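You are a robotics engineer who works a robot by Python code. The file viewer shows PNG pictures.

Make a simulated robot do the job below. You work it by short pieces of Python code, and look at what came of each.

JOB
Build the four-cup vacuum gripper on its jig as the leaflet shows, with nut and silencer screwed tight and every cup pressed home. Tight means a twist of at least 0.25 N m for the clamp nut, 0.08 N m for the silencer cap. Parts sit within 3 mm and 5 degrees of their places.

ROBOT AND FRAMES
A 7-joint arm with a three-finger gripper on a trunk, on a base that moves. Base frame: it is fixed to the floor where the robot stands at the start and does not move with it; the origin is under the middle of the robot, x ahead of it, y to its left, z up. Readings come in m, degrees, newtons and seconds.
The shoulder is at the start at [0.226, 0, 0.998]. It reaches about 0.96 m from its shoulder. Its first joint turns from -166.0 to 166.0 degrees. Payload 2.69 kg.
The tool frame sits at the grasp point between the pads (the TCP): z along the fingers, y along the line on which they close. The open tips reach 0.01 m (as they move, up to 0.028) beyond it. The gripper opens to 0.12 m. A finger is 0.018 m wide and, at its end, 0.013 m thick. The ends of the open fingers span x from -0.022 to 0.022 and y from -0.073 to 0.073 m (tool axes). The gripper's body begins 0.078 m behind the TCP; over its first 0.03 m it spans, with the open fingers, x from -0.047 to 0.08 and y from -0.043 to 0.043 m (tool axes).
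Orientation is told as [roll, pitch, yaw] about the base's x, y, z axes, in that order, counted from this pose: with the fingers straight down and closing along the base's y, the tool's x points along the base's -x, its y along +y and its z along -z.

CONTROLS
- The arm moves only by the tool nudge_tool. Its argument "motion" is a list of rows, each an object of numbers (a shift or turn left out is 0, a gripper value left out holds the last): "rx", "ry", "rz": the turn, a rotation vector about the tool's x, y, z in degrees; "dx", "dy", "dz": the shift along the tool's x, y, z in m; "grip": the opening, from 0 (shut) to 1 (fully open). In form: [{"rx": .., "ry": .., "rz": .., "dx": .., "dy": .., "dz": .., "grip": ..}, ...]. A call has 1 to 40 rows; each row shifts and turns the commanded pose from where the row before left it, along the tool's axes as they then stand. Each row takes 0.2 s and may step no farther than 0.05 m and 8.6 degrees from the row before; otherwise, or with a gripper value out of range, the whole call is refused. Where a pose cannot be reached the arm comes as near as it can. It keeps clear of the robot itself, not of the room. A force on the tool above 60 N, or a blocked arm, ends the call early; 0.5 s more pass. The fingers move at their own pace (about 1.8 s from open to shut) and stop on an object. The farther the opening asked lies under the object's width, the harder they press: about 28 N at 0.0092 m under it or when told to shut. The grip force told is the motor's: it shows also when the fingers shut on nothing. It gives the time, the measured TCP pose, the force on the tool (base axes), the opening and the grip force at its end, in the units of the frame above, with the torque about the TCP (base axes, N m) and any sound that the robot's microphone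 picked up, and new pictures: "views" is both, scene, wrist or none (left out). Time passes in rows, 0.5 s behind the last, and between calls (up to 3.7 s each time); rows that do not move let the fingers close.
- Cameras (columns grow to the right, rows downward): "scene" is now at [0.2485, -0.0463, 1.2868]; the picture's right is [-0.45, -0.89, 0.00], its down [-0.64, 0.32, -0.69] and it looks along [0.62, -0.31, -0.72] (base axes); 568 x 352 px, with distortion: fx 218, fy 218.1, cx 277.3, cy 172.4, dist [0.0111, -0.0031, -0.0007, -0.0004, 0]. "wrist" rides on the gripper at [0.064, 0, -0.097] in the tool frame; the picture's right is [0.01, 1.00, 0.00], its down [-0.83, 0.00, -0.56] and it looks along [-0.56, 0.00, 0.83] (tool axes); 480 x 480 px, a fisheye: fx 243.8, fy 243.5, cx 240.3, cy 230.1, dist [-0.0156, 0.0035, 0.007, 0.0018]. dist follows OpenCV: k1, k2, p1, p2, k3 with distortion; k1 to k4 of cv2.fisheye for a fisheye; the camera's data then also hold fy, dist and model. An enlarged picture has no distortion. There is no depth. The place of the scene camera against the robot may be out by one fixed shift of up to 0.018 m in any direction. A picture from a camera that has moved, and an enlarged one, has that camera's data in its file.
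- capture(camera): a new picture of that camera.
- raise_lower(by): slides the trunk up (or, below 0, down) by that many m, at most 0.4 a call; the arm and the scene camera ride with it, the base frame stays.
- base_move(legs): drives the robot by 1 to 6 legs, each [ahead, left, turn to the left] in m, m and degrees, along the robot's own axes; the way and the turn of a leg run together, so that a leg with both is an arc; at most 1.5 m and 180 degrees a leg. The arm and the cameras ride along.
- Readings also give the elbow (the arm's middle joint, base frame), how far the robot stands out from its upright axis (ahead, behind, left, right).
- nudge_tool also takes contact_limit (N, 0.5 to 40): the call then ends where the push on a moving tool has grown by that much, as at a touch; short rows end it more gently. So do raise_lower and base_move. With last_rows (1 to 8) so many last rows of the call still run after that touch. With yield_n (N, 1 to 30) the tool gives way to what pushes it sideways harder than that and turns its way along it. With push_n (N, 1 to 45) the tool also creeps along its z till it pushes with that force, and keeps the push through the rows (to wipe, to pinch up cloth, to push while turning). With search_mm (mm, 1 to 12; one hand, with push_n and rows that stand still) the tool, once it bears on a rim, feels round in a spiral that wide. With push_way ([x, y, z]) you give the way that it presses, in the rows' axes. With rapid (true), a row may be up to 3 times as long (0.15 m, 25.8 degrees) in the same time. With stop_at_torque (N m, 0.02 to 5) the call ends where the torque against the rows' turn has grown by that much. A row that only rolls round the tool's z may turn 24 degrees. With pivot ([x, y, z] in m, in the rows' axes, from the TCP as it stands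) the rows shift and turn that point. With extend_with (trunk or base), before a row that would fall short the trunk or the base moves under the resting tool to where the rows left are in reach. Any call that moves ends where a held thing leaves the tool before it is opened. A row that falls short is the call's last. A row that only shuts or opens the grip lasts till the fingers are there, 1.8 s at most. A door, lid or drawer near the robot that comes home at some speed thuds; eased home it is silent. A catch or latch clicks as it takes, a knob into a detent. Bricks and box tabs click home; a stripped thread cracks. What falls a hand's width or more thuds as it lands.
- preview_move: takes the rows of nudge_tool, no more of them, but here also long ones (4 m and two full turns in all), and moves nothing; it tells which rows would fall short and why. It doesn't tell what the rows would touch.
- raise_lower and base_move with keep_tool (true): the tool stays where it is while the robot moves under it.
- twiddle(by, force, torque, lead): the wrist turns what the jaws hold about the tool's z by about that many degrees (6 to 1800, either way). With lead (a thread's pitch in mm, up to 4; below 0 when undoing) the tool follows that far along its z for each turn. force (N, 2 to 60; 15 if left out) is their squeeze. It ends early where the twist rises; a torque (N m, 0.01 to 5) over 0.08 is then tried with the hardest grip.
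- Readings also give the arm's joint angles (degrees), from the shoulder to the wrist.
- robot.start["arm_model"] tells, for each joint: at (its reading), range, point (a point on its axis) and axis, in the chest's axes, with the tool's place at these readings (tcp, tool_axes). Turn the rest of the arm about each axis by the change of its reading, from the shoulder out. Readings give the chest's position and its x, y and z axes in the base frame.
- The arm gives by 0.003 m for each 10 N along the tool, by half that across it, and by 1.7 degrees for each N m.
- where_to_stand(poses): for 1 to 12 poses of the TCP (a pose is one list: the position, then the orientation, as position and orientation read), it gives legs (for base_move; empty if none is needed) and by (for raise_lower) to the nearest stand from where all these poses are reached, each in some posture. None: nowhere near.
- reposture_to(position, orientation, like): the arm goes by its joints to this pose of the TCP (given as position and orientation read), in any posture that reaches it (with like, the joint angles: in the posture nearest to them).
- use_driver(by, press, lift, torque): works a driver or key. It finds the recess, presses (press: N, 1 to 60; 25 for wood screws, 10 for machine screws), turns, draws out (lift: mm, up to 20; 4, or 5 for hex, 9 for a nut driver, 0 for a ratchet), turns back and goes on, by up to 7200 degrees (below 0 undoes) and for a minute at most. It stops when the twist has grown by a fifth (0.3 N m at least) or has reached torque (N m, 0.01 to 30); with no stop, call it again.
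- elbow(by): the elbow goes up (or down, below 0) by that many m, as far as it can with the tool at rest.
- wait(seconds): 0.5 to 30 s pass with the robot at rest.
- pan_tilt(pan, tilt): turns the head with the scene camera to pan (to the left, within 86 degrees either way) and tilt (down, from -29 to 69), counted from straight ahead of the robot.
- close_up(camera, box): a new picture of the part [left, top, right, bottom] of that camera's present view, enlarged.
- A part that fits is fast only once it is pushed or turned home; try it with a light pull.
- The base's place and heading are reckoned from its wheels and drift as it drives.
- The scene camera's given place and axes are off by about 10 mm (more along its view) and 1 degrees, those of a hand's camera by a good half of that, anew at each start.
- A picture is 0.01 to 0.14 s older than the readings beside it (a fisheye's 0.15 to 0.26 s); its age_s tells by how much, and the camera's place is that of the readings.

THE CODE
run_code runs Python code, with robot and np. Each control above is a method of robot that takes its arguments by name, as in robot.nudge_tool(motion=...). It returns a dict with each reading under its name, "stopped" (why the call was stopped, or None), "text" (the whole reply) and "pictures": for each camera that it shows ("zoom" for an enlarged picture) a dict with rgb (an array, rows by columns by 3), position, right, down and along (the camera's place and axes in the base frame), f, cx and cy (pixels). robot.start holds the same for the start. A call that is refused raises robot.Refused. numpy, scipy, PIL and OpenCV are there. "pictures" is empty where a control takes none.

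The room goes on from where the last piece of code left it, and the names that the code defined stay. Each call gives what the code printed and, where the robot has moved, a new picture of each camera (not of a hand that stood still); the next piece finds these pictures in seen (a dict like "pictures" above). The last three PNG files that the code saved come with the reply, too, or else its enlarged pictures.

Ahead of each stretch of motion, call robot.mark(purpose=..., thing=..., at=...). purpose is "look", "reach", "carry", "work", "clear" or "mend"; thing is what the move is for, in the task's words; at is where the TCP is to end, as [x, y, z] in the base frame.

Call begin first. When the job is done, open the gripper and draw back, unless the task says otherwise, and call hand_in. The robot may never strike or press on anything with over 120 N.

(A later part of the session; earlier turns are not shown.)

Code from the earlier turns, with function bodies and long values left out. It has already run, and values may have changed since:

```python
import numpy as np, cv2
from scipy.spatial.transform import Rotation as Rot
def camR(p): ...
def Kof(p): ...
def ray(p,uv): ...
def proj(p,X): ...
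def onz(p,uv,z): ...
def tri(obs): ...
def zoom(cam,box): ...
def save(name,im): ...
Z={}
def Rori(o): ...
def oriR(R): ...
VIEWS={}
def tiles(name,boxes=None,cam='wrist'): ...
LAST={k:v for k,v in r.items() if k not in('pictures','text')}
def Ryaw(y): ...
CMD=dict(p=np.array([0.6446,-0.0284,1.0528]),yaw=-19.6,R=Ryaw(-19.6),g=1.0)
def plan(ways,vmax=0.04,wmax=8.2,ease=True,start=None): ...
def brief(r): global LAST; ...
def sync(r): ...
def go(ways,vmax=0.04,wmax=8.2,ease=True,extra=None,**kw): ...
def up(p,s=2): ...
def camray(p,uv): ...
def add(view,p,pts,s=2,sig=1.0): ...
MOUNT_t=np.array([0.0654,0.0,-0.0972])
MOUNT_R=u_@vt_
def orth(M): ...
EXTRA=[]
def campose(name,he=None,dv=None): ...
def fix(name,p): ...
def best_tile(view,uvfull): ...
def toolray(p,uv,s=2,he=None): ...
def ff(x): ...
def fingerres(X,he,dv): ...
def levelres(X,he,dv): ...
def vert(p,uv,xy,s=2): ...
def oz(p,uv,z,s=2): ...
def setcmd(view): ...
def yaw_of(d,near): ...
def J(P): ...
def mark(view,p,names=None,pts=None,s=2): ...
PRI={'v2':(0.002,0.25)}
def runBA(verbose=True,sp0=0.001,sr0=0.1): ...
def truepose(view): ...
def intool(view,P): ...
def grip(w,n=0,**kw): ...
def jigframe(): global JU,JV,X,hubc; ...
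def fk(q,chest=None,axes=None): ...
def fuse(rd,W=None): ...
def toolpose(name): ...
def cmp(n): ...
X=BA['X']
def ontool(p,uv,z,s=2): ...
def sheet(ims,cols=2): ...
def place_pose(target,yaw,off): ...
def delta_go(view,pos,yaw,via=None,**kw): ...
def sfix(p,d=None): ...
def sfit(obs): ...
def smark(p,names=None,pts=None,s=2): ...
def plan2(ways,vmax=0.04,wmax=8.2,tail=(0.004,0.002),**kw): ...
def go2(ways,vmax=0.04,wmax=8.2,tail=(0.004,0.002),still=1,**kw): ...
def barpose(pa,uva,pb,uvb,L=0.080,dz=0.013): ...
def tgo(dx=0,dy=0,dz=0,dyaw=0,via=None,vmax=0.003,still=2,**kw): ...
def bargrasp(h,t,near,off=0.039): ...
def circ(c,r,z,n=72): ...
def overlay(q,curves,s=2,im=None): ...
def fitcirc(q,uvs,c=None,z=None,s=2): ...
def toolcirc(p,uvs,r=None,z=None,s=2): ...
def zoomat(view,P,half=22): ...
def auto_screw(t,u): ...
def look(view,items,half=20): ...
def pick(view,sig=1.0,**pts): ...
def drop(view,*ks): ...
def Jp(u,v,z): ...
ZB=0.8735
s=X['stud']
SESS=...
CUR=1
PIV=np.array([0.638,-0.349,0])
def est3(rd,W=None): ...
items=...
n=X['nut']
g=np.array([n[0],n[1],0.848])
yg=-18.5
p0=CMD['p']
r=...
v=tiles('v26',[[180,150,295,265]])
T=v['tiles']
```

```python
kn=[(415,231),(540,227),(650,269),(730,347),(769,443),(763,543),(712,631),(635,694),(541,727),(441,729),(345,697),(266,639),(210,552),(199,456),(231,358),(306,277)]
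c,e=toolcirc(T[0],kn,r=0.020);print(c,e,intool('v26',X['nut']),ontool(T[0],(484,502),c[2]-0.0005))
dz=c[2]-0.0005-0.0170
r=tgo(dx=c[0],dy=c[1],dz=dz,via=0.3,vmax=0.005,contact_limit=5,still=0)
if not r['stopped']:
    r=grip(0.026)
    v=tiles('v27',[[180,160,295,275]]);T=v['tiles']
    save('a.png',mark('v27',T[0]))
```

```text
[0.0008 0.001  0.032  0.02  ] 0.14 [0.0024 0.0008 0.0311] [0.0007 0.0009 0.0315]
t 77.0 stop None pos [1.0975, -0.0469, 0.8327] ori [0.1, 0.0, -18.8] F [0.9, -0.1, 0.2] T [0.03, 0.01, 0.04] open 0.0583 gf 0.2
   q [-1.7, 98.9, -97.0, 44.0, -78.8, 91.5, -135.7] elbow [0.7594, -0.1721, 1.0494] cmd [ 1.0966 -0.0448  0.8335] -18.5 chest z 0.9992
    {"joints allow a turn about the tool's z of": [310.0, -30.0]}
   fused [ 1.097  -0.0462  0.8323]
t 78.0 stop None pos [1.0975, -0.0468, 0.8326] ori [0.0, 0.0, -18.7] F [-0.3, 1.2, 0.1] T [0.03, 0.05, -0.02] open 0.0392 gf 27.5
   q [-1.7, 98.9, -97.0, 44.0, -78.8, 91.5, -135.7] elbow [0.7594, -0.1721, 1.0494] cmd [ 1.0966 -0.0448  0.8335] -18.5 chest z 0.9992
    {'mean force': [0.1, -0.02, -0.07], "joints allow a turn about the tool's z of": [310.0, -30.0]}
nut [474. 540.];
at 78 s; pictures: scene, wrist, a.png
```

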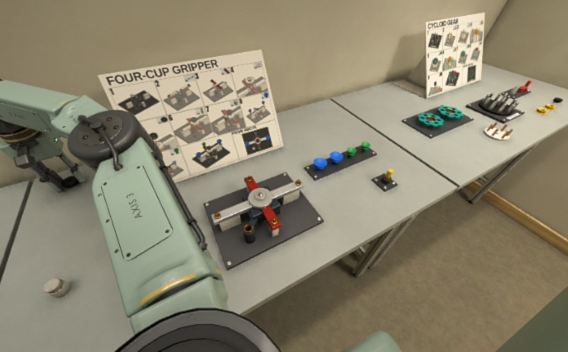

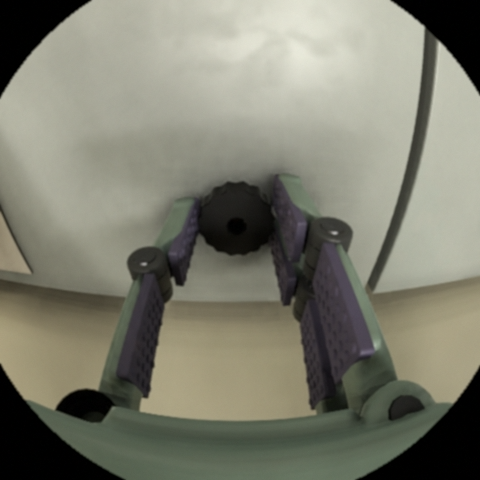

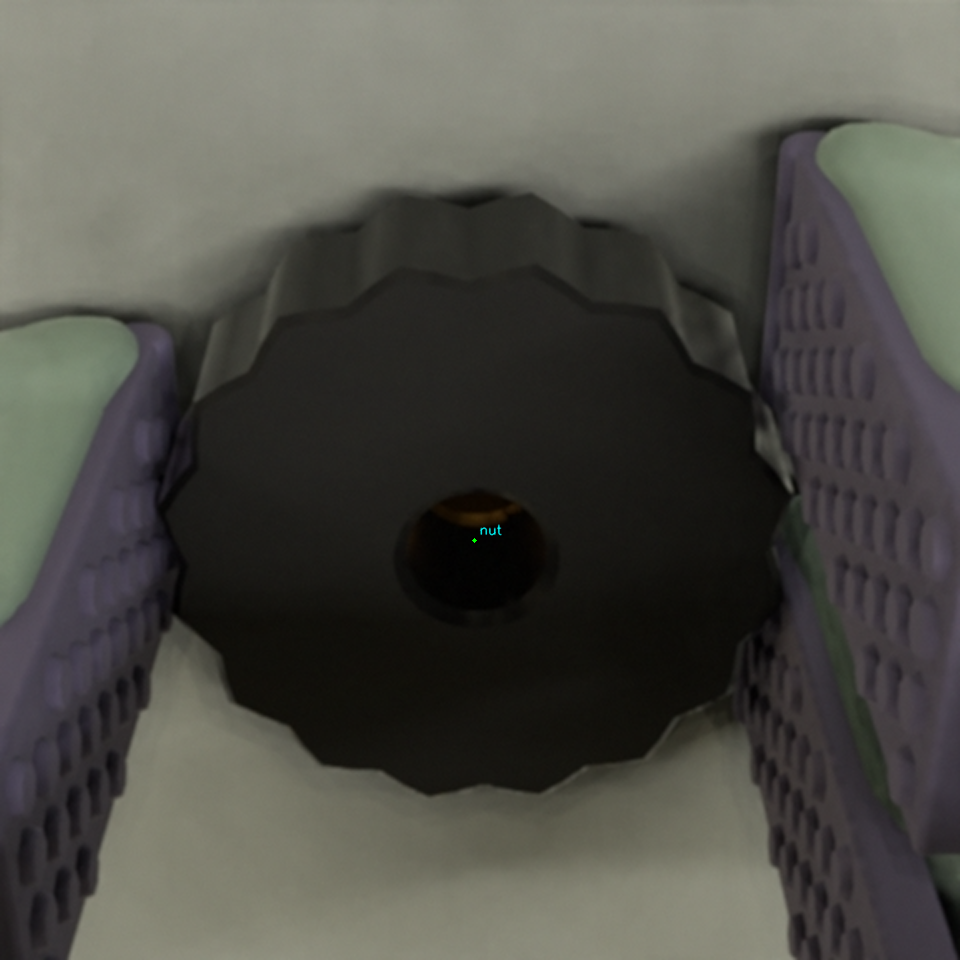

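```python
kn=[(402,266),(538,264),(661,311),(751,395),(794,497),(645,757),(542,793),(430,795),(322,764),(236,702),(172,610),(163,510),(195,402),(278,317)]
cN,e=toolcirc(T[0],kn,r=0.020);print(cN,e)
s=X['stud'];t=np.array([s[0]-0.0008,s[1]+0.0008,0.9205]);p0=CMD['p']
robot.mark(purpose='carry',thing='clamp nut onto the stud',at=[float(s[0]),float(s[1]),0.915])
r=go2([((p0[0]-0.006,p0[1],0.868),CMD['yaw'],None),((0.99,-0.055,0.905),-18.5,None),((0.84,-0.13,0.94),-18.5,None),((t[0],t[1],0.94),-18.5,None),(t,-18.5,None)],tail=(0.005,0.003,0.0015),still=1)
v=tiles('v28',[[180,160,295,275]]);T=v['tiles']
items=dict(scFL=None,scFR=None,scBL=None,scBR=None,barbF=Jp(-0.0704,0,ZB),barbB=None,barbL=None,barbR=None)
save('a.png',look('v28',items));save('b.png',mark('v28',T[0],names=['stud']))
```

```text
[-0.0012  0.0005  0.0165  0.02  ] 0.17
t 82.6 stop None pos [0.6397, -0.35, 0.9178] ori [0.0, 0.0, -18.7] F [-0.9, 0.0, 0.9] T [-0.01, -0.03, -0.02] open 0.0392 gf 27.8
   q [94.7, 101.0, -68.4, 128.4, -67.8, 99.4, -143.3] elbow [0.2924, -0.4296, 1.0803] cmd [ 0.6374 -0.3484  0.9205] -18.5 chest z 1.0012
    {"joints allow a turn about the tool's z of": [60.0, -30.0]}
scFL [160. 160.]; scFR [480. 160.]; scBL [800. 160.]; scBR [160. 480.]; barbF [480. 480.]; barbB [800. 480.]; barbL [160. 800.]; barbR [480. 800.]; 
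stud [473. 387.];
at 83 s; pictures: scene, wrist, a.png, b.png
```

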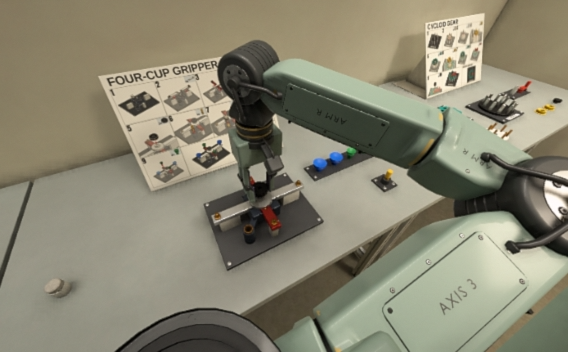

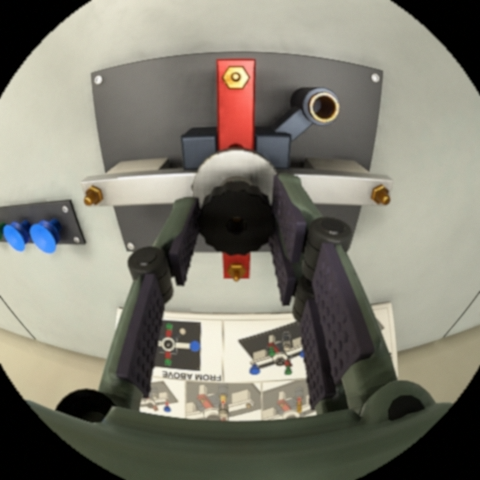

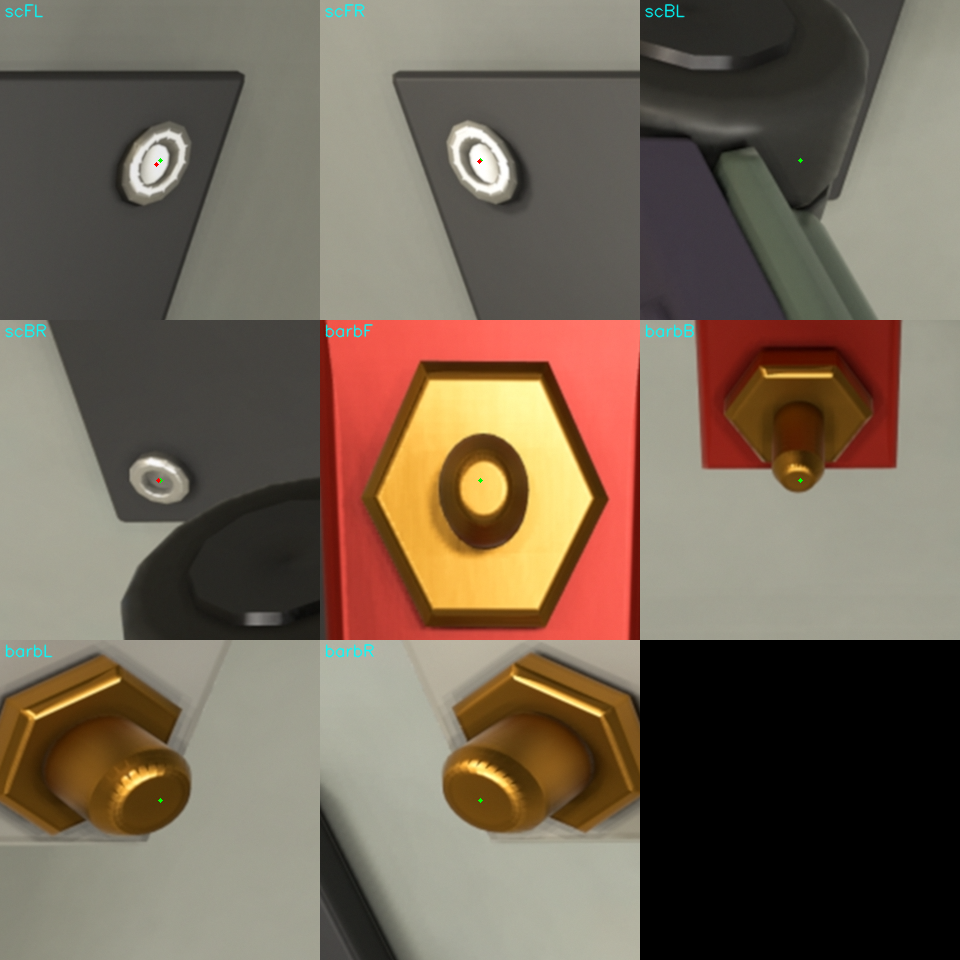

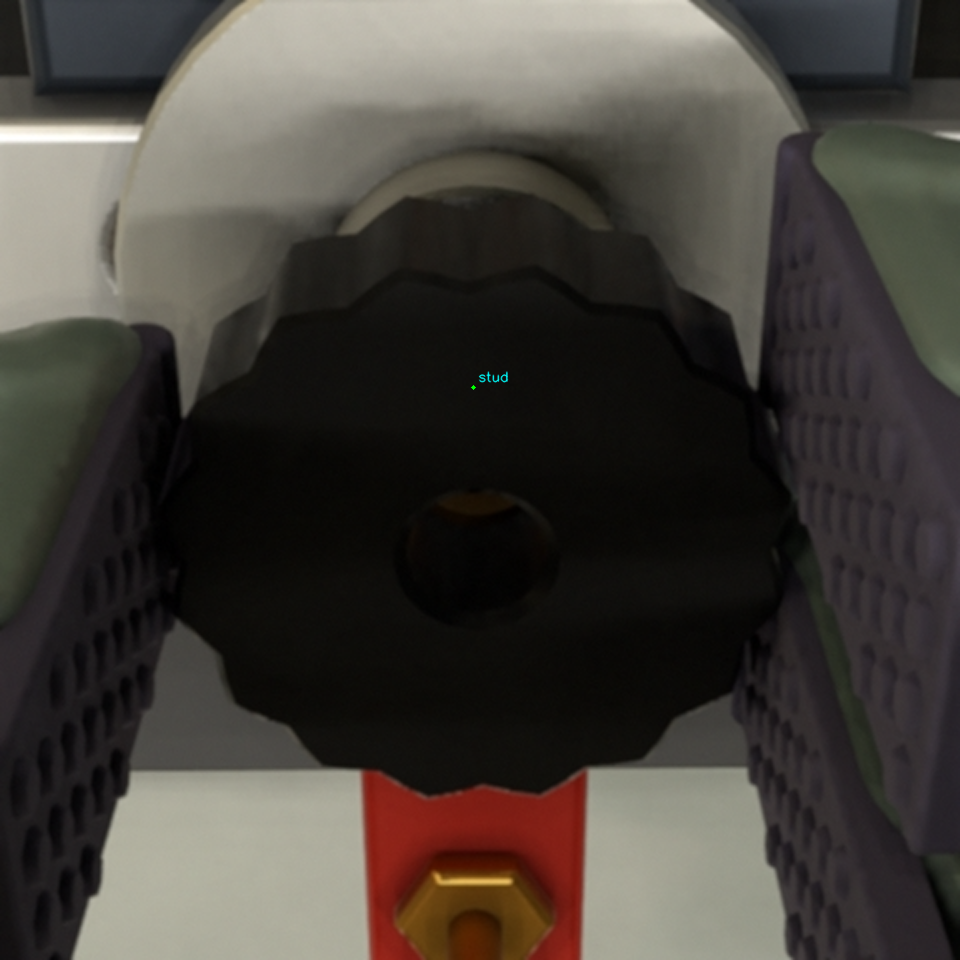

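```python
pick('v28',barbF=(483,487),barbB=(798,479),barbL=(154,800),barbR=(481,801))
runBA(['barbF','barbB','barbL','barbR'],sp0=0.0006,sr0=0.07);jigframe();cmp('v28')
print('stud',intool('v28',X['stud']),'nut',cN)
Z['s28']=zoom('scene',[235,170,290,215]);save('a.png',up(Z['s28']))
```

```text
rms 0.5 he mm [-1.37  1.19  9.94] +- [0.19 0.18 0.5 ] deg [-0.387  0.633  0.021] +- [0.035 0.04  0.057]
  v11 [0.34 0.42 1.39] [ 0.035 -0.031  0.009]
  v15 [ 0.17  0.43 -0.15] [ 0.037 -0.028 -0.011]
  v17 [-0.08 -0.61 -0.4 ] [ 0.003  0.002 -0.015]
  v18 [-0.18 -0.32  0.17] [-0.025  0.062 -0.011]
  v20 [0.27 0.06 0.29] [-0.    -0.007  0.004]
  v22 [-0.17 -0.05 -0.16] [-0.052 -0.027  0.024]
  v25 [ 0.01 -0.1   0.01] [ 0.042 -0.06   0.008]
  v28 [-0.12  0.16  0.25] [ 0.034 -0.031  0.027]
  outliers []
   barbF [ 0.571  -0.3268  0.8633] [ 1.2  0.4 21.9]
   barbB [ 0.7046 -0.3717  0.8737] [0.4 0.3 0.7]
   barbL [ 0.6717 -0.25    0.8737] [0.3 0.3 0.6]
   barbR [ 0.6054 -0.4479  0.8744] [0.3 0.4 0.6]
v28 [ 0.6391 -0.3495  0.9194] [  0.02  -0.07 -18.66] (array([ 0.6, -0.5, -1.6]), array([ 0.  ,  0.07, -0.04])) (array([-0.3,  0.1,  0.4]), array([-0.05, -0.03, -0.02])) (array([ 0.4, -0.4, -0.1]), array([-0.04,  0.11, -0.03]))
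stud [0.001  0.     0.0351] nut [-0.0012  0.0005  0.0165  0.02  ]
at 83 s; pictures: a.png
```

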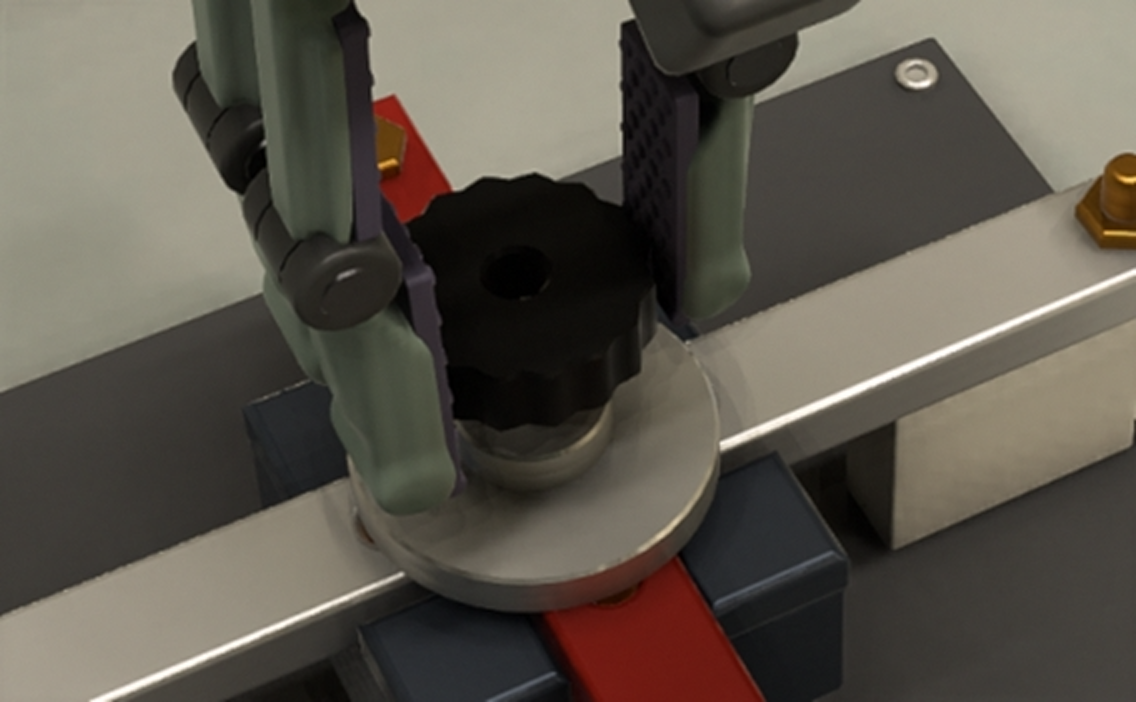

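```python
X['barbF']=Jp(-0.0707,0.0003,0.8738)
r=tgo(dx=0.0020,dy=-0.0005,dz=0.013,via=0.12,vmax=0.002,contact_limit=4,still=1)
v=tiles('v29',[[180,160,295,275]]);T=v['tiles']
items=dict(scFL=None,scFR=None,scBR=None,barbF=None,barbB=None,barbL=None,barbR=None)
save('a.png',look('v29',items));save('b.png',mark('v29',T[0],names=['stud']));Z['s29']=zoom('scene',[235,170,290,215]);save('c.png',up(Z['s29']))
```

```text
t 84.2 stop stopped in row 6: the force on the tool changed by as much as was asked; the commanded pose now lies on the row's line, as far along as the tool got pos [0.6372, -0.3484, 0.9145] ori [0.0, -0.1, -18.7] F [2.2, -1.7, 0.7] T [-0.01, -0.06, 0.03] open 0.0392 gf 28.0
   q [95.1, 100.5, -68.8, 129.1, -68.4, 99.1, -143.3] elbow [0.2898, -0.4263, 1.0813] cmd [ 0.6353 -0.3482  0.9147] -18.5 chest z 1.0011
    {"joints allow a turn about the tool's z of": [70.0, -30.0], 'stopped in row 6': "the force on the tool changed by as much as was asked; the commanded pose now lies on the row's line, as far along as the tool got"}
   fused [ 0.637  -0.3488  0.9147]
scFL [160. 160.]; scFR [480. 160.]; scBR [800. 160.]; barbF [160. 480.]; barbB [480. 480.]; barbL [800. 480.]; barbR [160. 800.]; 
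stud [471. 443.];
at 84 s; pictures: scene, wrist, a.png, b.png, c.png
```

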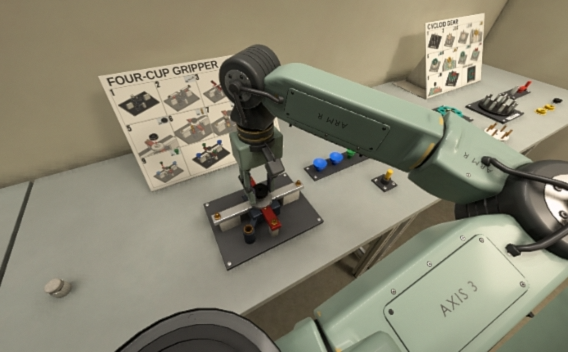

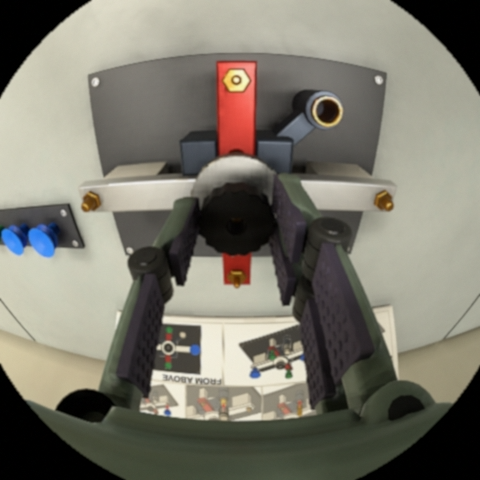

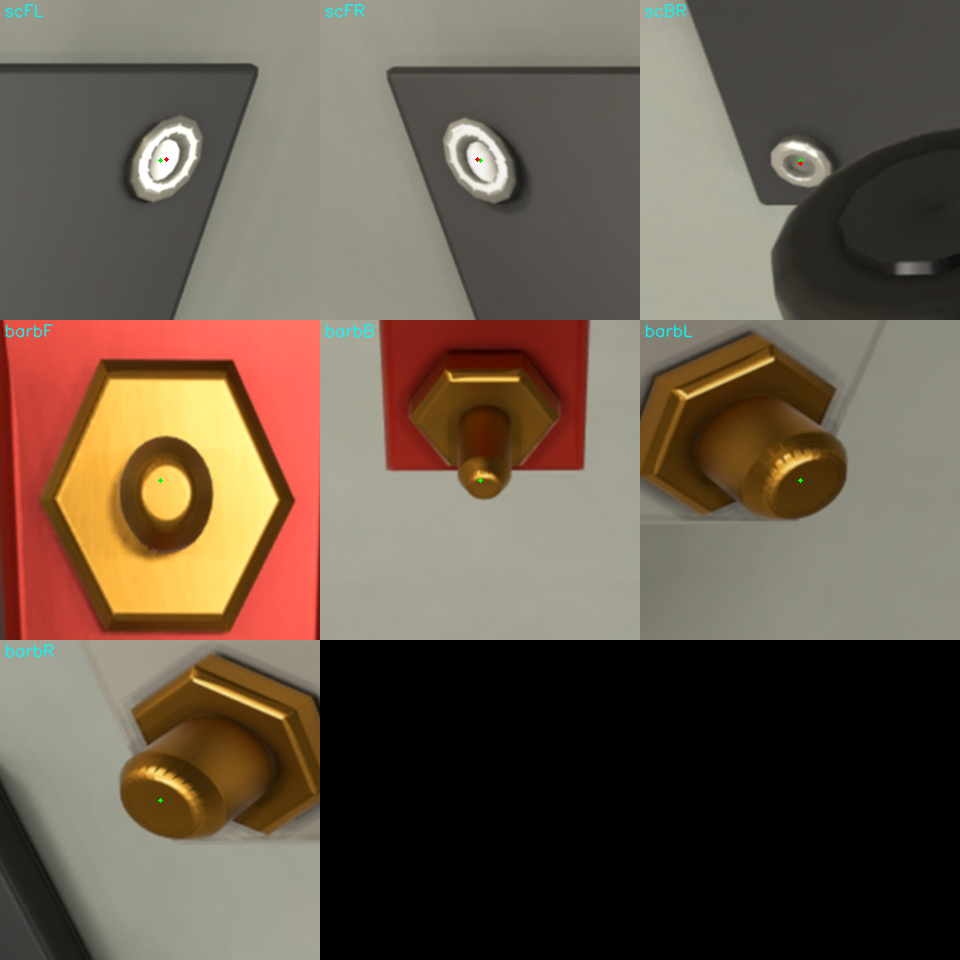

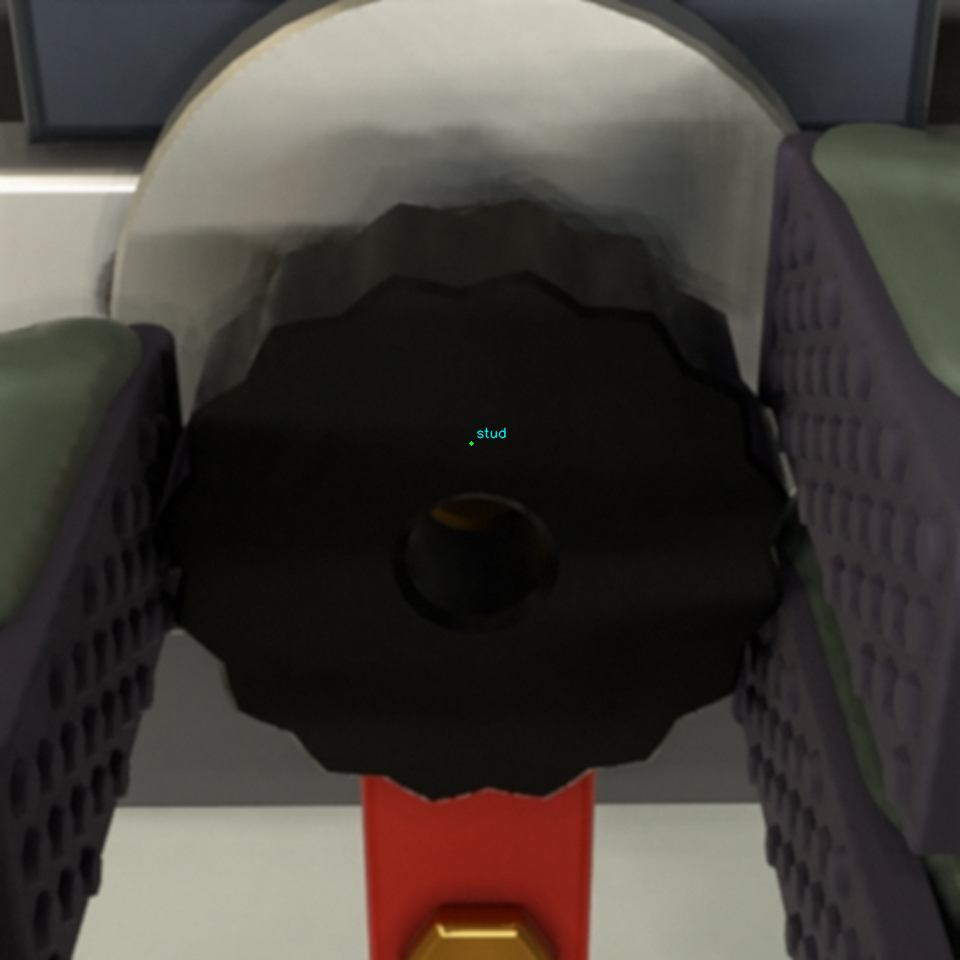

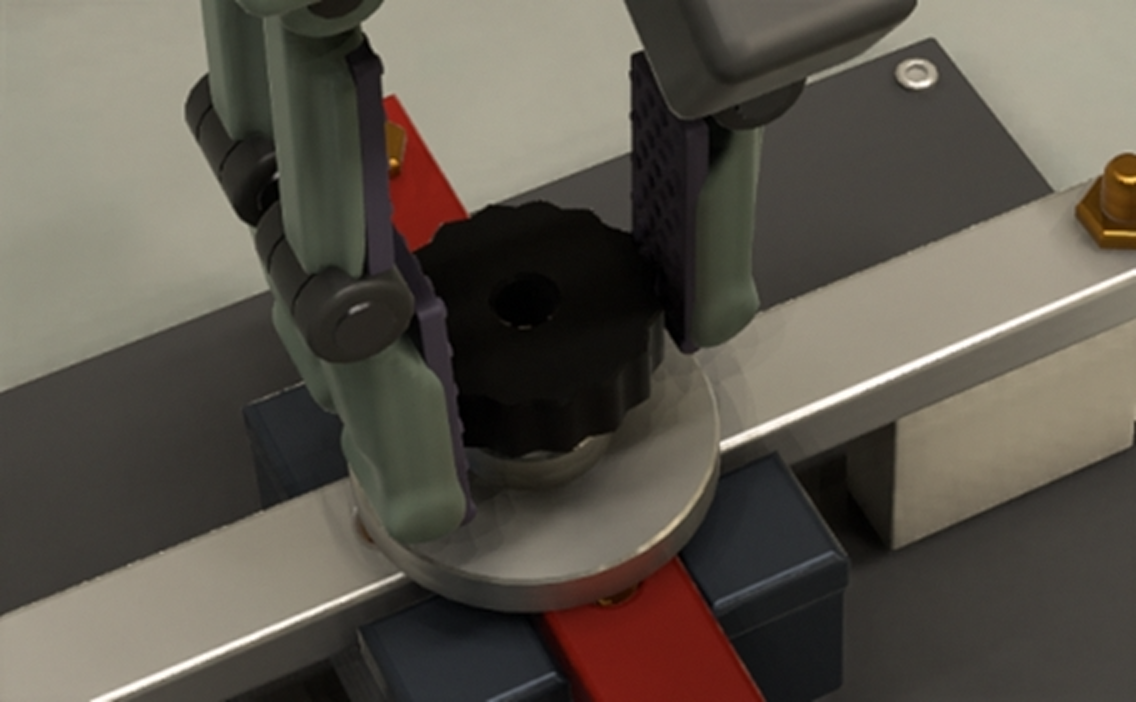

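```python
pick('v29',barbF=(166,491),barbB=(484,485),barbL=(809,485),barbR=(159,805))
def barbres(X,he,dv):
    z=np.array([X[k][2] for k in ['barbF','barbB','barbL','barbR'] if k in X]);return (z-z.mean())/0.0003
EXTRA[:]=[fingerres,levelres,barbres]
runBA(['barbF'],sp0=0.0006,sr0=0.07);jigframe();cmp('v29')
kn=[(394,274),(529,270),(653,313),(743,396),(793,497),(648,759),(545,797),(433,799),(327,770),(238,709),(173,615),(272,327)]
cN,e=toolcirc(T[0],kn,r=0.020)
print('stud',intool('v29',X['stud']),'nut',cN,e,ontool(T[0],(475,562),cN[2]-0.0005))
```

```text
rms 0.5 he mm [-1.34  1.17  9.95] +- [0.19 0.17 0.5 ] deg [-0.395  0.623  0.021] +- [0.034 0.039 0.056]
  v15 [ 0.19  0.46 -0.07] [ 0.039 -0.032 -0.003]
  v17 [-0.09 -0.63 -0.37] [ 0.003  0.002 -0.015]
  v18 [-0.14 -0.27  0.23] [-0.027  0.072 -0.007]
  v20 [0.28 0.07 0.32] [-0.001 -0.009  0.005]
  v22 [-0.15  0.01 -0.08] [-0.062 -0.014  0.014]
  v25 [ 0.04 -0.05  0.07] [ 0.034 -0.041  0.012]
  v28 [-0.1   0.17  0.32] [ 0.04  -0.021  0.023]
  v29 [-0.18 -0.27 -0.64] [ 0.021 -0.052 -0.007]
  outliers []
   barbF [ 0.5716 -0.3268  0.874 ] [0.2 0.2 0.7]
v29 [ 0.637  -0.3492  0.9141] [  0.02  -0.21 -18.66] (array([0.2, 0.8, 0.4]), array([ 0.02,  0.11, -0.04])) (array([-0.1,  0.2,  0.7]), array([-0.03, -0.  ,  0.05])) (array([ 0.8, -0.1,  0.8]), array([-0.03,  0.1 , -0.02]))
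stud [-0.001   0.0004  0.0298] nut [-0.0016  0.0005  0.0167  0.02  ] 0.24 [-0.0016  0.0004  0.0162]
at 84 s; pictures: none, as the robot has not moved
```

```python
robot.mark(purpose='work',thing='clamp nut',at=[0.638,-0.349,0.908])
piv=np.array([-0.0014,0.0005,0])
rows=[dict(dx=-0.0006),{},dict(rz=8)]+[dict(rz=16)]*16+[dict(rz=8),{}]
def turn_update(deg,piv=np.zeros(3)):
    c=CMD['p']+CMD['R']@piv;CMD['R']=CMD['R']@Rot.from_euler('z',deg,degrees=True).as_matrix();CMD['yaw']-=deg;CMD['p']=c-CMD['R']@piv
try:
    r=robot.nudge_tool(motion=rows,pivot=[float(x) for x in piv],push_n=5,stop_at_torque=0.25)
    CMD['p']=CMD['p']+CMD['R']@[-0.0006,0,0];turn_update(272,piv);CMD['p'][2]=fuse(r)[0][2];brief(r);print(r['text'],fuse(r)[0])
    v=tiles('v30',[[180,160,295,275]]);T=v['tiles'];save('b.png',mark('v30',T[0],names=['stud']));Z['s29']=zoom('scene',[235,170,290,215]);save('c.png',up(Z['s29']))
except robot.Refused as e: print('refused',e)
```

```text
t 88.5 stop stopped in row 19: the arm was blocked (arm near the robot's body); the commanded pose is now the measured one pos [0.639, -0.351, 0.9152] ori [0.1, 0.3, 101.4] F [0.0, -1.5, 0.9] T [-0.01, 0.0, -0.03] open 0.0392 gf 27.9
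   q [99.3, 114.3, -74.6, 128.6, -62.0, 86.2, 90.8] elbow [0.2821, -0.3969, 1.1559] cmd [ 0.6374 -0.3499  0.9151] -290.5 chest z 1.0013
    {"joints allow a turn about the tool's z of": [0.0, -270.0], 'stops so far': 1, 'stopped in row 19': "the arm was blocked (arm near the robot's body); the commanded pose is now the measured one"}
clock: 88.5
position: [0.639, -0.351, 0.9152]
orientation: [0.1, 0.3, 101.4]
ft_force: [0.0, -1.5, 0.9]
ft_torque: [-0.01, 0.0, -0.03]
opening: 0.0392
grip_force: 27.9
joint angles: [99.3, 114.3, -74.6, 128.6, -62.0, 86.2, 90.8]
elbow: [0.2821, -0.3969, 1.1559]
joints allow a turn about the tool's z of: [0.0, -270.0]
trunk travel left (down, up): [-0.577, 0.036]
robot x, y, heading: [0.1943, -0.0202, -19.8]
stands out: [0.586, 0.306, 0.306, 0.404]
chest position: [0.313, -0.0611, 1.0013]
chest axes: [[0.9418, -0.3361, 0.0], [0.3361, 0.9418, 0.0], [0.0, 0.0, 1.0]]
head pan, tilt: [-26.6, 46.0]
stops so far: 1
stopped in row 19: the arm was blocked (arm near the robot's body); the commanded pose is now the measured one [ 0.6392 -0.3509  0.9151]
stud [483. 449.];
at 88 s; pictures: scene, wrist, b.png, c.png
```

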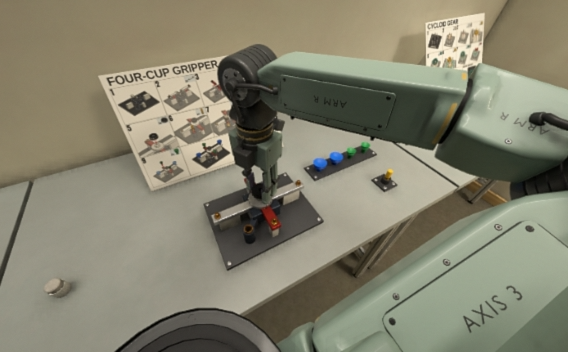

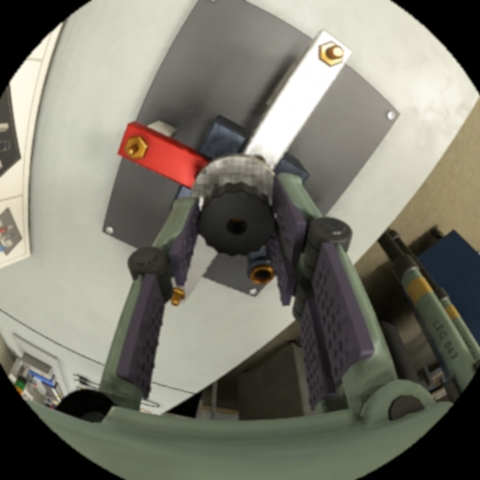

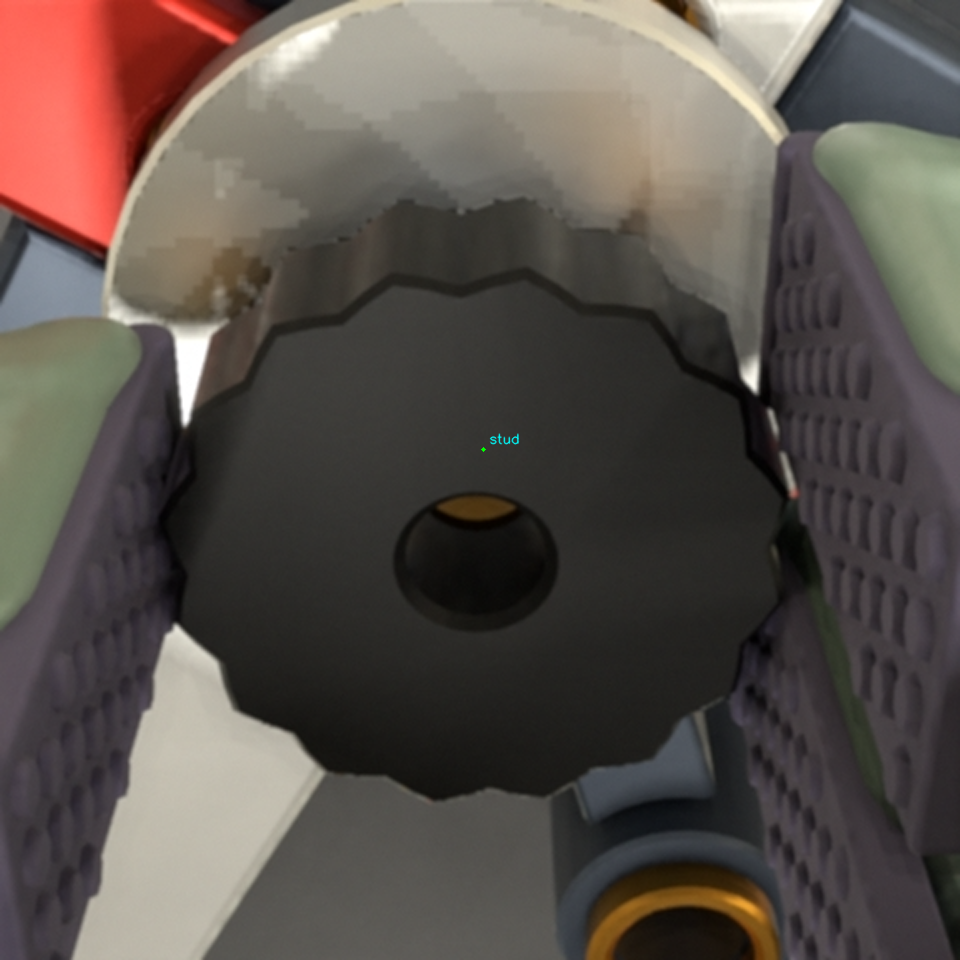

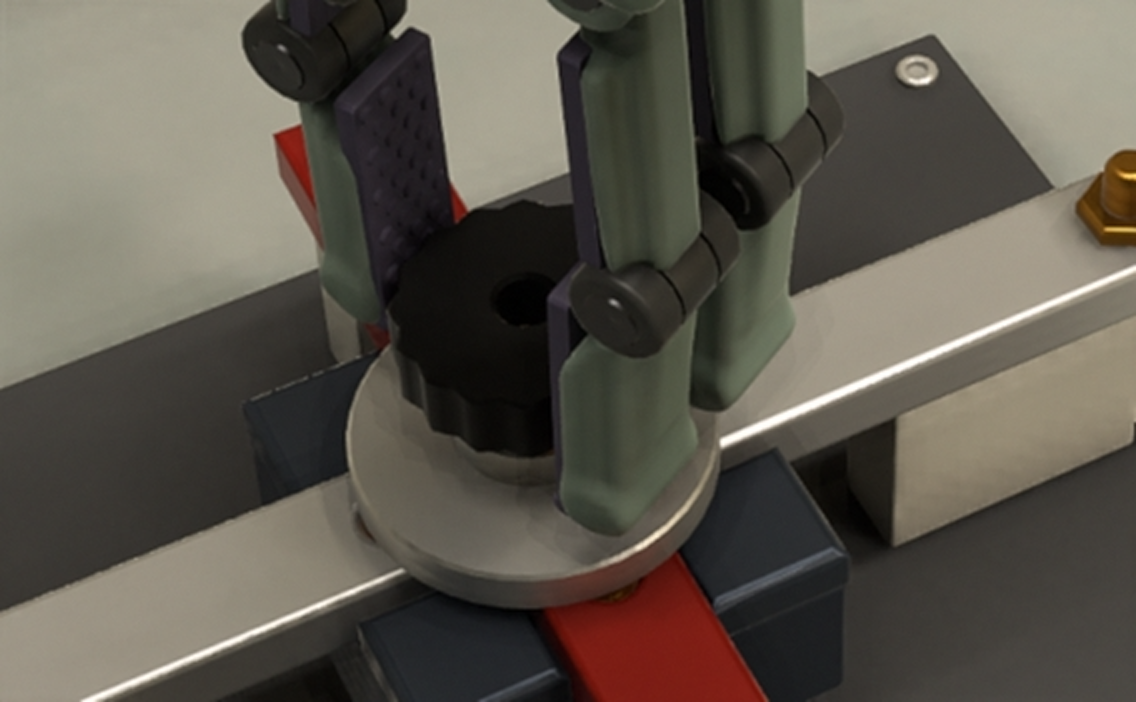

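```python
sync(r)
items=dict(scFL=None,scFR=None,scBL=None,scBR=None,barbB=None,barbL=None,barbR=None,tube=None)
save('a.png',look('v30',items))
```

```text
scFL [160. 160.]; scFR [480. 160.]; scBL [800. 160.]; scBR out
barbB [160. 480.]; barbL [480. 480.]; barbR [800. 480.]; tube [160. 800.];
at 88 s; pictures: a.png
```

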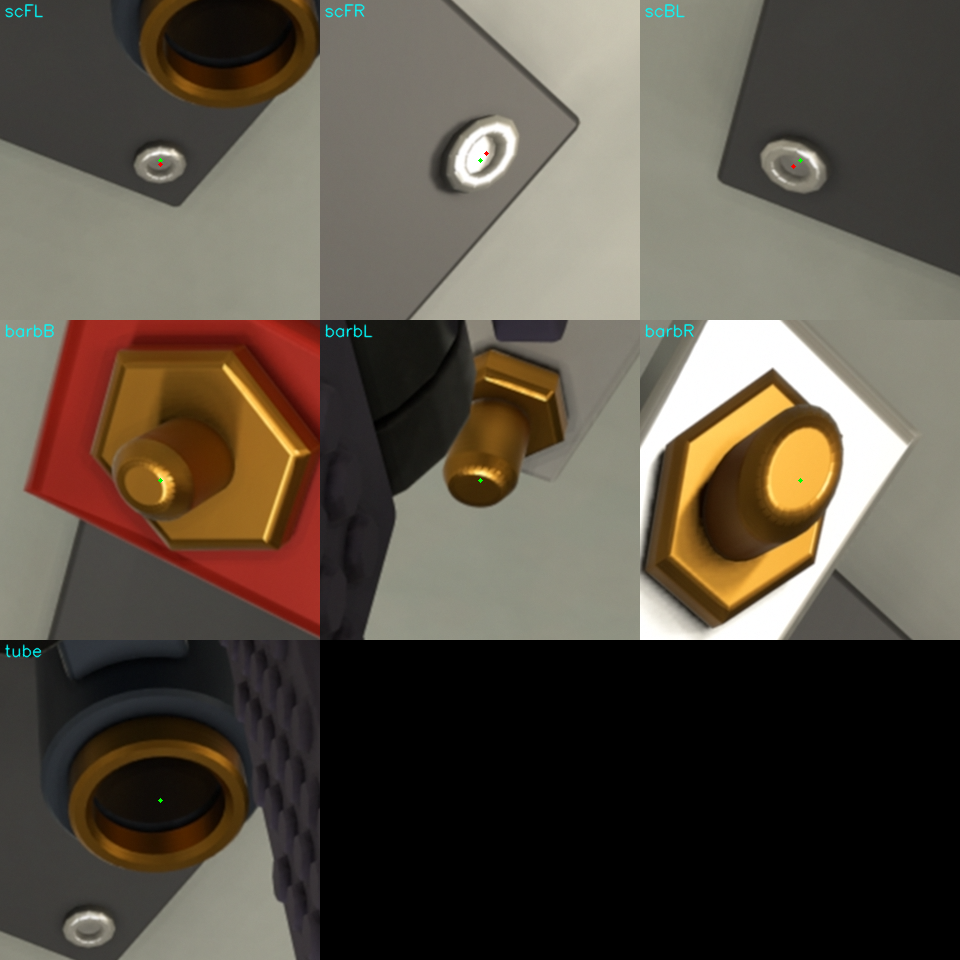

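```python
pick('v30',barbB=(144,484),barbL=(477,489),barbR=(802,468));pick('v30',sig=2,tube=(158,808))
PRI['v30']=(0.0015,0.15);PRI['v29']=(0.0015,0.15)
runBA(['stud'],sp0=0.0006,sr0=0.07);jigframe();cmp('v29');cmp('v30')
for n in ('v29','v30'): print(n,'stud',intool(n,X['stud']))
kn=[(392,274),(526,268),(651,312),(743,394),(792,496),(648,759),(547,796),(435,800),(328,772),(239,711),(175,617),(271,328),(193,412),(163,519)]
cN,e=toolcirc(T[0],kn,r=0.020);print(cN,e)
```

```text
rms 0.5 he mm [-1.36  1.18  9.94] +- [0.18 0.17 0.5 ] deg [-0.392  0.627  0.02 ] +- [0.033 0.037 0.057]
  v17 [-0.08 -0.61 -0.39] [ 0.003  0.002 -0.015]
  v18 [-0.17 -0.3   0.21] [-0.031  0.061 -0.002]
  v20 [0.28 0.06 0.3 ] [-0.    -0.008  0.004]
  v22 [-0.17 -0.04 -0.12] [-0.061 -0.02   0.015]
  v25 [ 0.   -0.08  0.04] [ 0.029 -0.057  0.017]
  v28 [-0.12  0.11  0.28] [ 0.041 -0.026  0.024]
  v29 [-0.22 -0.34 -0.68] [ 0.027 -0.079 -0.006]
  v30 [-0.41  0.11 -1.41] [ 0.058  0.037 -0.143]
  outliers []
   stud [ 0.6382 -0.3492  0.8843] [0.2 0.2 0.7]
v29 [ 0.637  -0.3492  0.9141] [  0.03  -0.23 -18.66] (array([0.2, 0.8, 0.4]), array([ 0.01,  0.13, -0.04])) (array([-0.1,  0.3,  0.7]), array([-0.04,  0.03,  0.05])) (array([ 0.8, -0.1,  0.9]), array([-0.04,  0.13, -0.02]))
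v30 [ 0.639  -0.35    0.9131] [  0.1    0.22 101.13] (array([ 0. , -1. ,  2.1]), array([-0.08, -0.01,  0.27])) (array([ 0.3, -0.8,  1.8]), array([-0.04, -0.03,  0.11])) (array([ 1. ,  2.2, -0.1]), array([-0.07, -0.07,  0.08]))
v29 stud [-0.001   0.0004  0.0298]
v30 stud [-0.001   0.0005  0.0289]
[-0.0016  0.0005  0.0166  0.02  ] 0.17
at 88 s; pictures: none, as the robot has not moved
```

```python
p,R=truepose('v30');CMD.update(p=p,R=R,yaw=oriR(R)[2]-360)
rv=Rot.from_matrix(R.T@Ryaw(CMD['yaw'])).as_rotvec(degrees=True)
rows=[dict(grip=0.048/0.12),dict(dx=-0.001,dy=0.0005,rz=-8,rx=float(rv[0]),ry=float(rv[1]))]+[dict(rz=-22)]*7+[dict(rz=-8),{},{}]
print(robot.preview_move(motion=rows)['text'])
r=robot.nudge_tool(motion=rows)
CMD['p']=CMD['p']+CMD['R']@[-0.001,0.0005,0];CMD['yaw']+=170;CMD['R']=Ryaw(CMD['yaw']);brief(r)
v=tiles('v31',[[180,160,295,275]]);T=v['tiles'];save('b.png',mark('v31',T[0],names=['stud']));print(intool('v31',X['stud']))
```

```text
every row is in reach
t 91.2 stop None pos [0.6386, -0.3493, 0.915] ori [-0.1, -0.2, -88.6] F [-0.1, 0.1, 0.0] T [-0.01, 0.0, 0.0] open 0.0482 gf 0.0
   q [94.7, 100.8, -68.9, 128.7, -68.2, 99.3, -73.3] elbow [0.2907, -0.4303, 1.0783] cmd [ 0.6383 -0.3491  0.9131] -88.87 chest z 1.0008
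    {'mean force': [-0.21, -0.61, 0.49], "joints allow a turn about the tool's z of": [60.0, -100.0], 'stops so far': 1}
stud [474. 424.]; 
[0.0004 0.0002 0.0307]
at 91 s; pictures: scene, wrist, b.png
```

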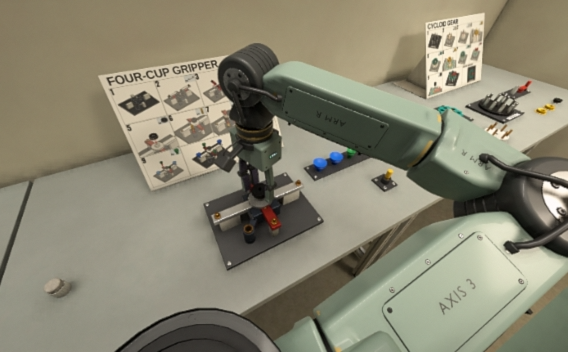

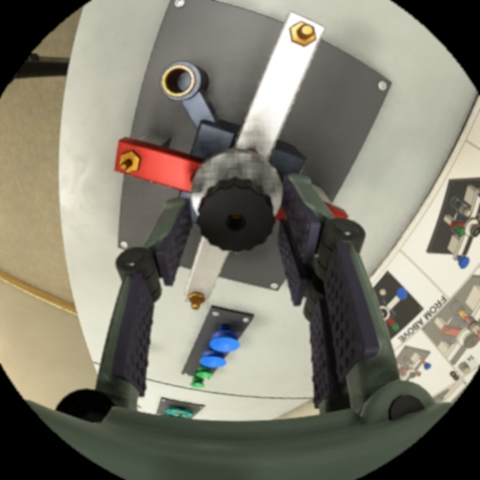

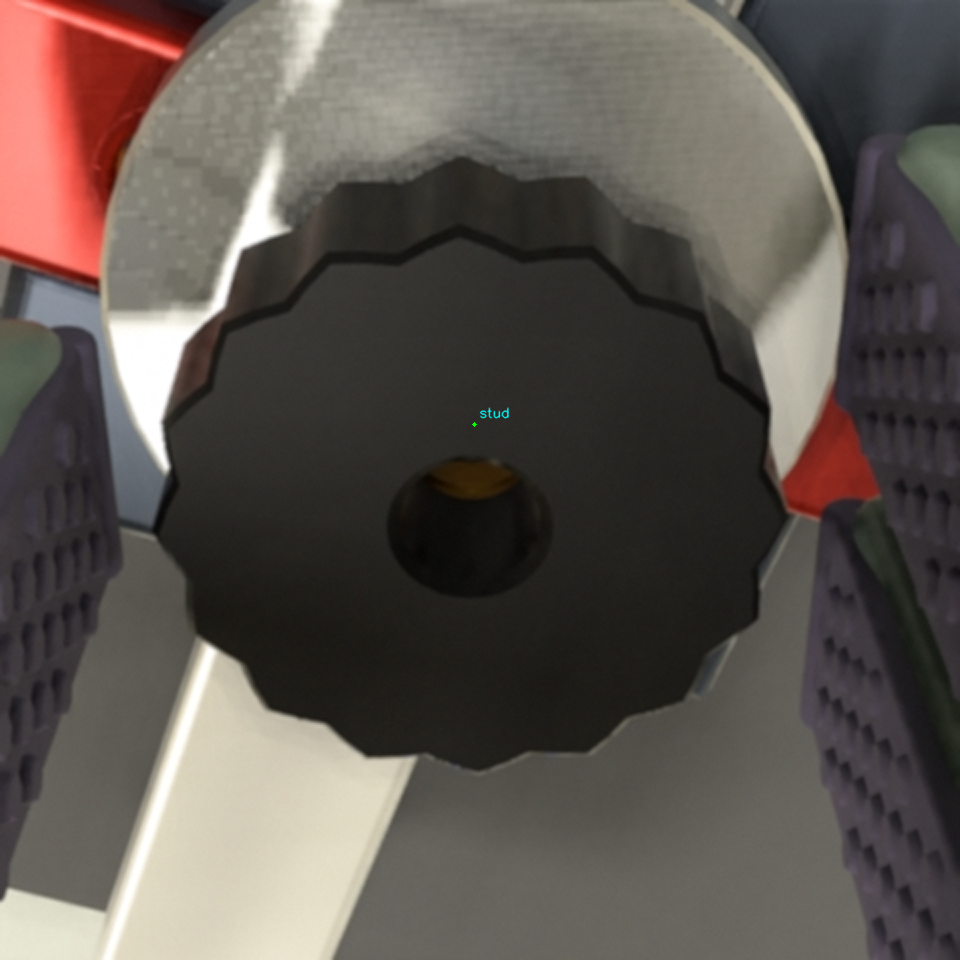

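```python
kn=[(461,226),(596,247),(704,313),(770,410),(787,517),(758,618),(692,698),(591,752),(478,772),(367,757),(269,709),(196,634),(157,533),(165,425),(223,323),(328,253)]
cN,e=toolcirc(T[0],kn,r=0.020);print(cN,e)
r=robot.twiddle(by=1800,force=15,torque=0.4,lead=1.25)
brief(r);print(r['text'],fuse(r)[0])
```

```text
[0.0006 0.0002 0.0172 0.02  ] 0.13
t 157.0 stop None pos [0.6387, -0.3506, 0.9116] ori [0.2, 0.1, -139.2] F [0.6, -0.5, 0.9] T [0.02, 0.01, 0.01] open 0.0579 gf 0.0
   q [94.2, 98.6, -68.7, 129.1, -69.7, 100.5, -22.0] elbow [0.2923, -0.4305, 1.0705] cmd [ 0.6383 -0.3491  0.9131] -88.87 chest z 1.0018
    {'mean force': [0.16, -0.08, -0.03], 'stops so far': 1, 'fingers rolled': 710.0, 'strokes': 8}
clock: 157.0
position: [0.6387, -0.3506, 0.9116]
orientation: [0.2, 0.1, -139.2]
ft_force: [0.6, -0.5, 0.9]
mean force: [0.16, -0.08, -0.03]
ft_torque: [0.02, 0.01, 0.01]
opening: 0.0579
grip_force: 0.0
joint angles: [94.2, 98.6, -68.7, 129.1, -69.7, 100.5, -22.0]
elbow: [0.2923, -0.4305, 1.0705]
trunk travel left (down, up): [-0.578, 0.035]
robot x, y, heading: [0.1943, -0.0202, -19.8]
stands out: [0.582, 0.306, 0.306, 0.428]
chest position: [0.3125, -0.0608, 1.0018]
chest axes: [[0.9418, -0.3361, 0.0], [0.3361, 0.9418, 0.0], [0.0, 0.0, 1.0]]
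head pan, tilt: [-26.6, 46.0]
stops so far: 1
fingers rolled: 710.0
strokes: 8 [ 0.6386 -0.3498  0.9115]
at 157 s; pictures: scene, wrist
```

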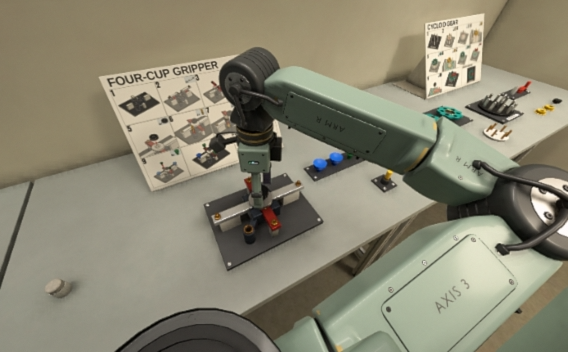

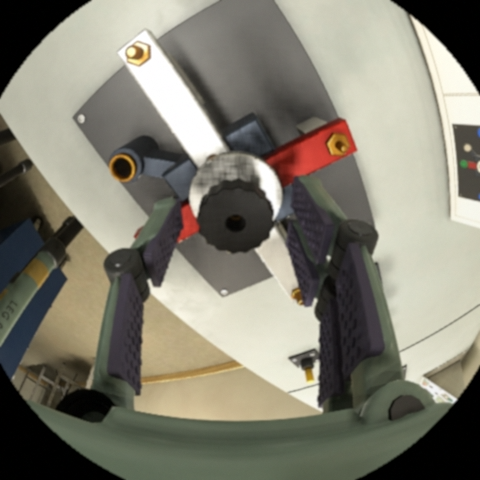

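```python
sync(r)
v=tiles('v32',[[180,160,295,275]]);T=v['tiles'];save('b.png',mark('v32',T[0],names=['stud']))
items=dict(scFL=None,scFR=None,scBR=None,barbB=None,barbL=None,barbR=None,yeltop=np.array([0.49,-0.67,0.855]))
save('a.png',look('v32',items));Z['s29']=zoom('scene',[235,170,290,215]);save('c.png',up(Z['s29']))
```

```text
stud [460. 454.]; 
scFL [160. 160.]; scFR [480. 160.]; scBR [800. 160.]; barbB [160. 480.]; barbL [480. 480.]; barbR [800. 480.]; yeltop [160. 800.];
at 157 s; pictures: b.png, a.png, c.png
```

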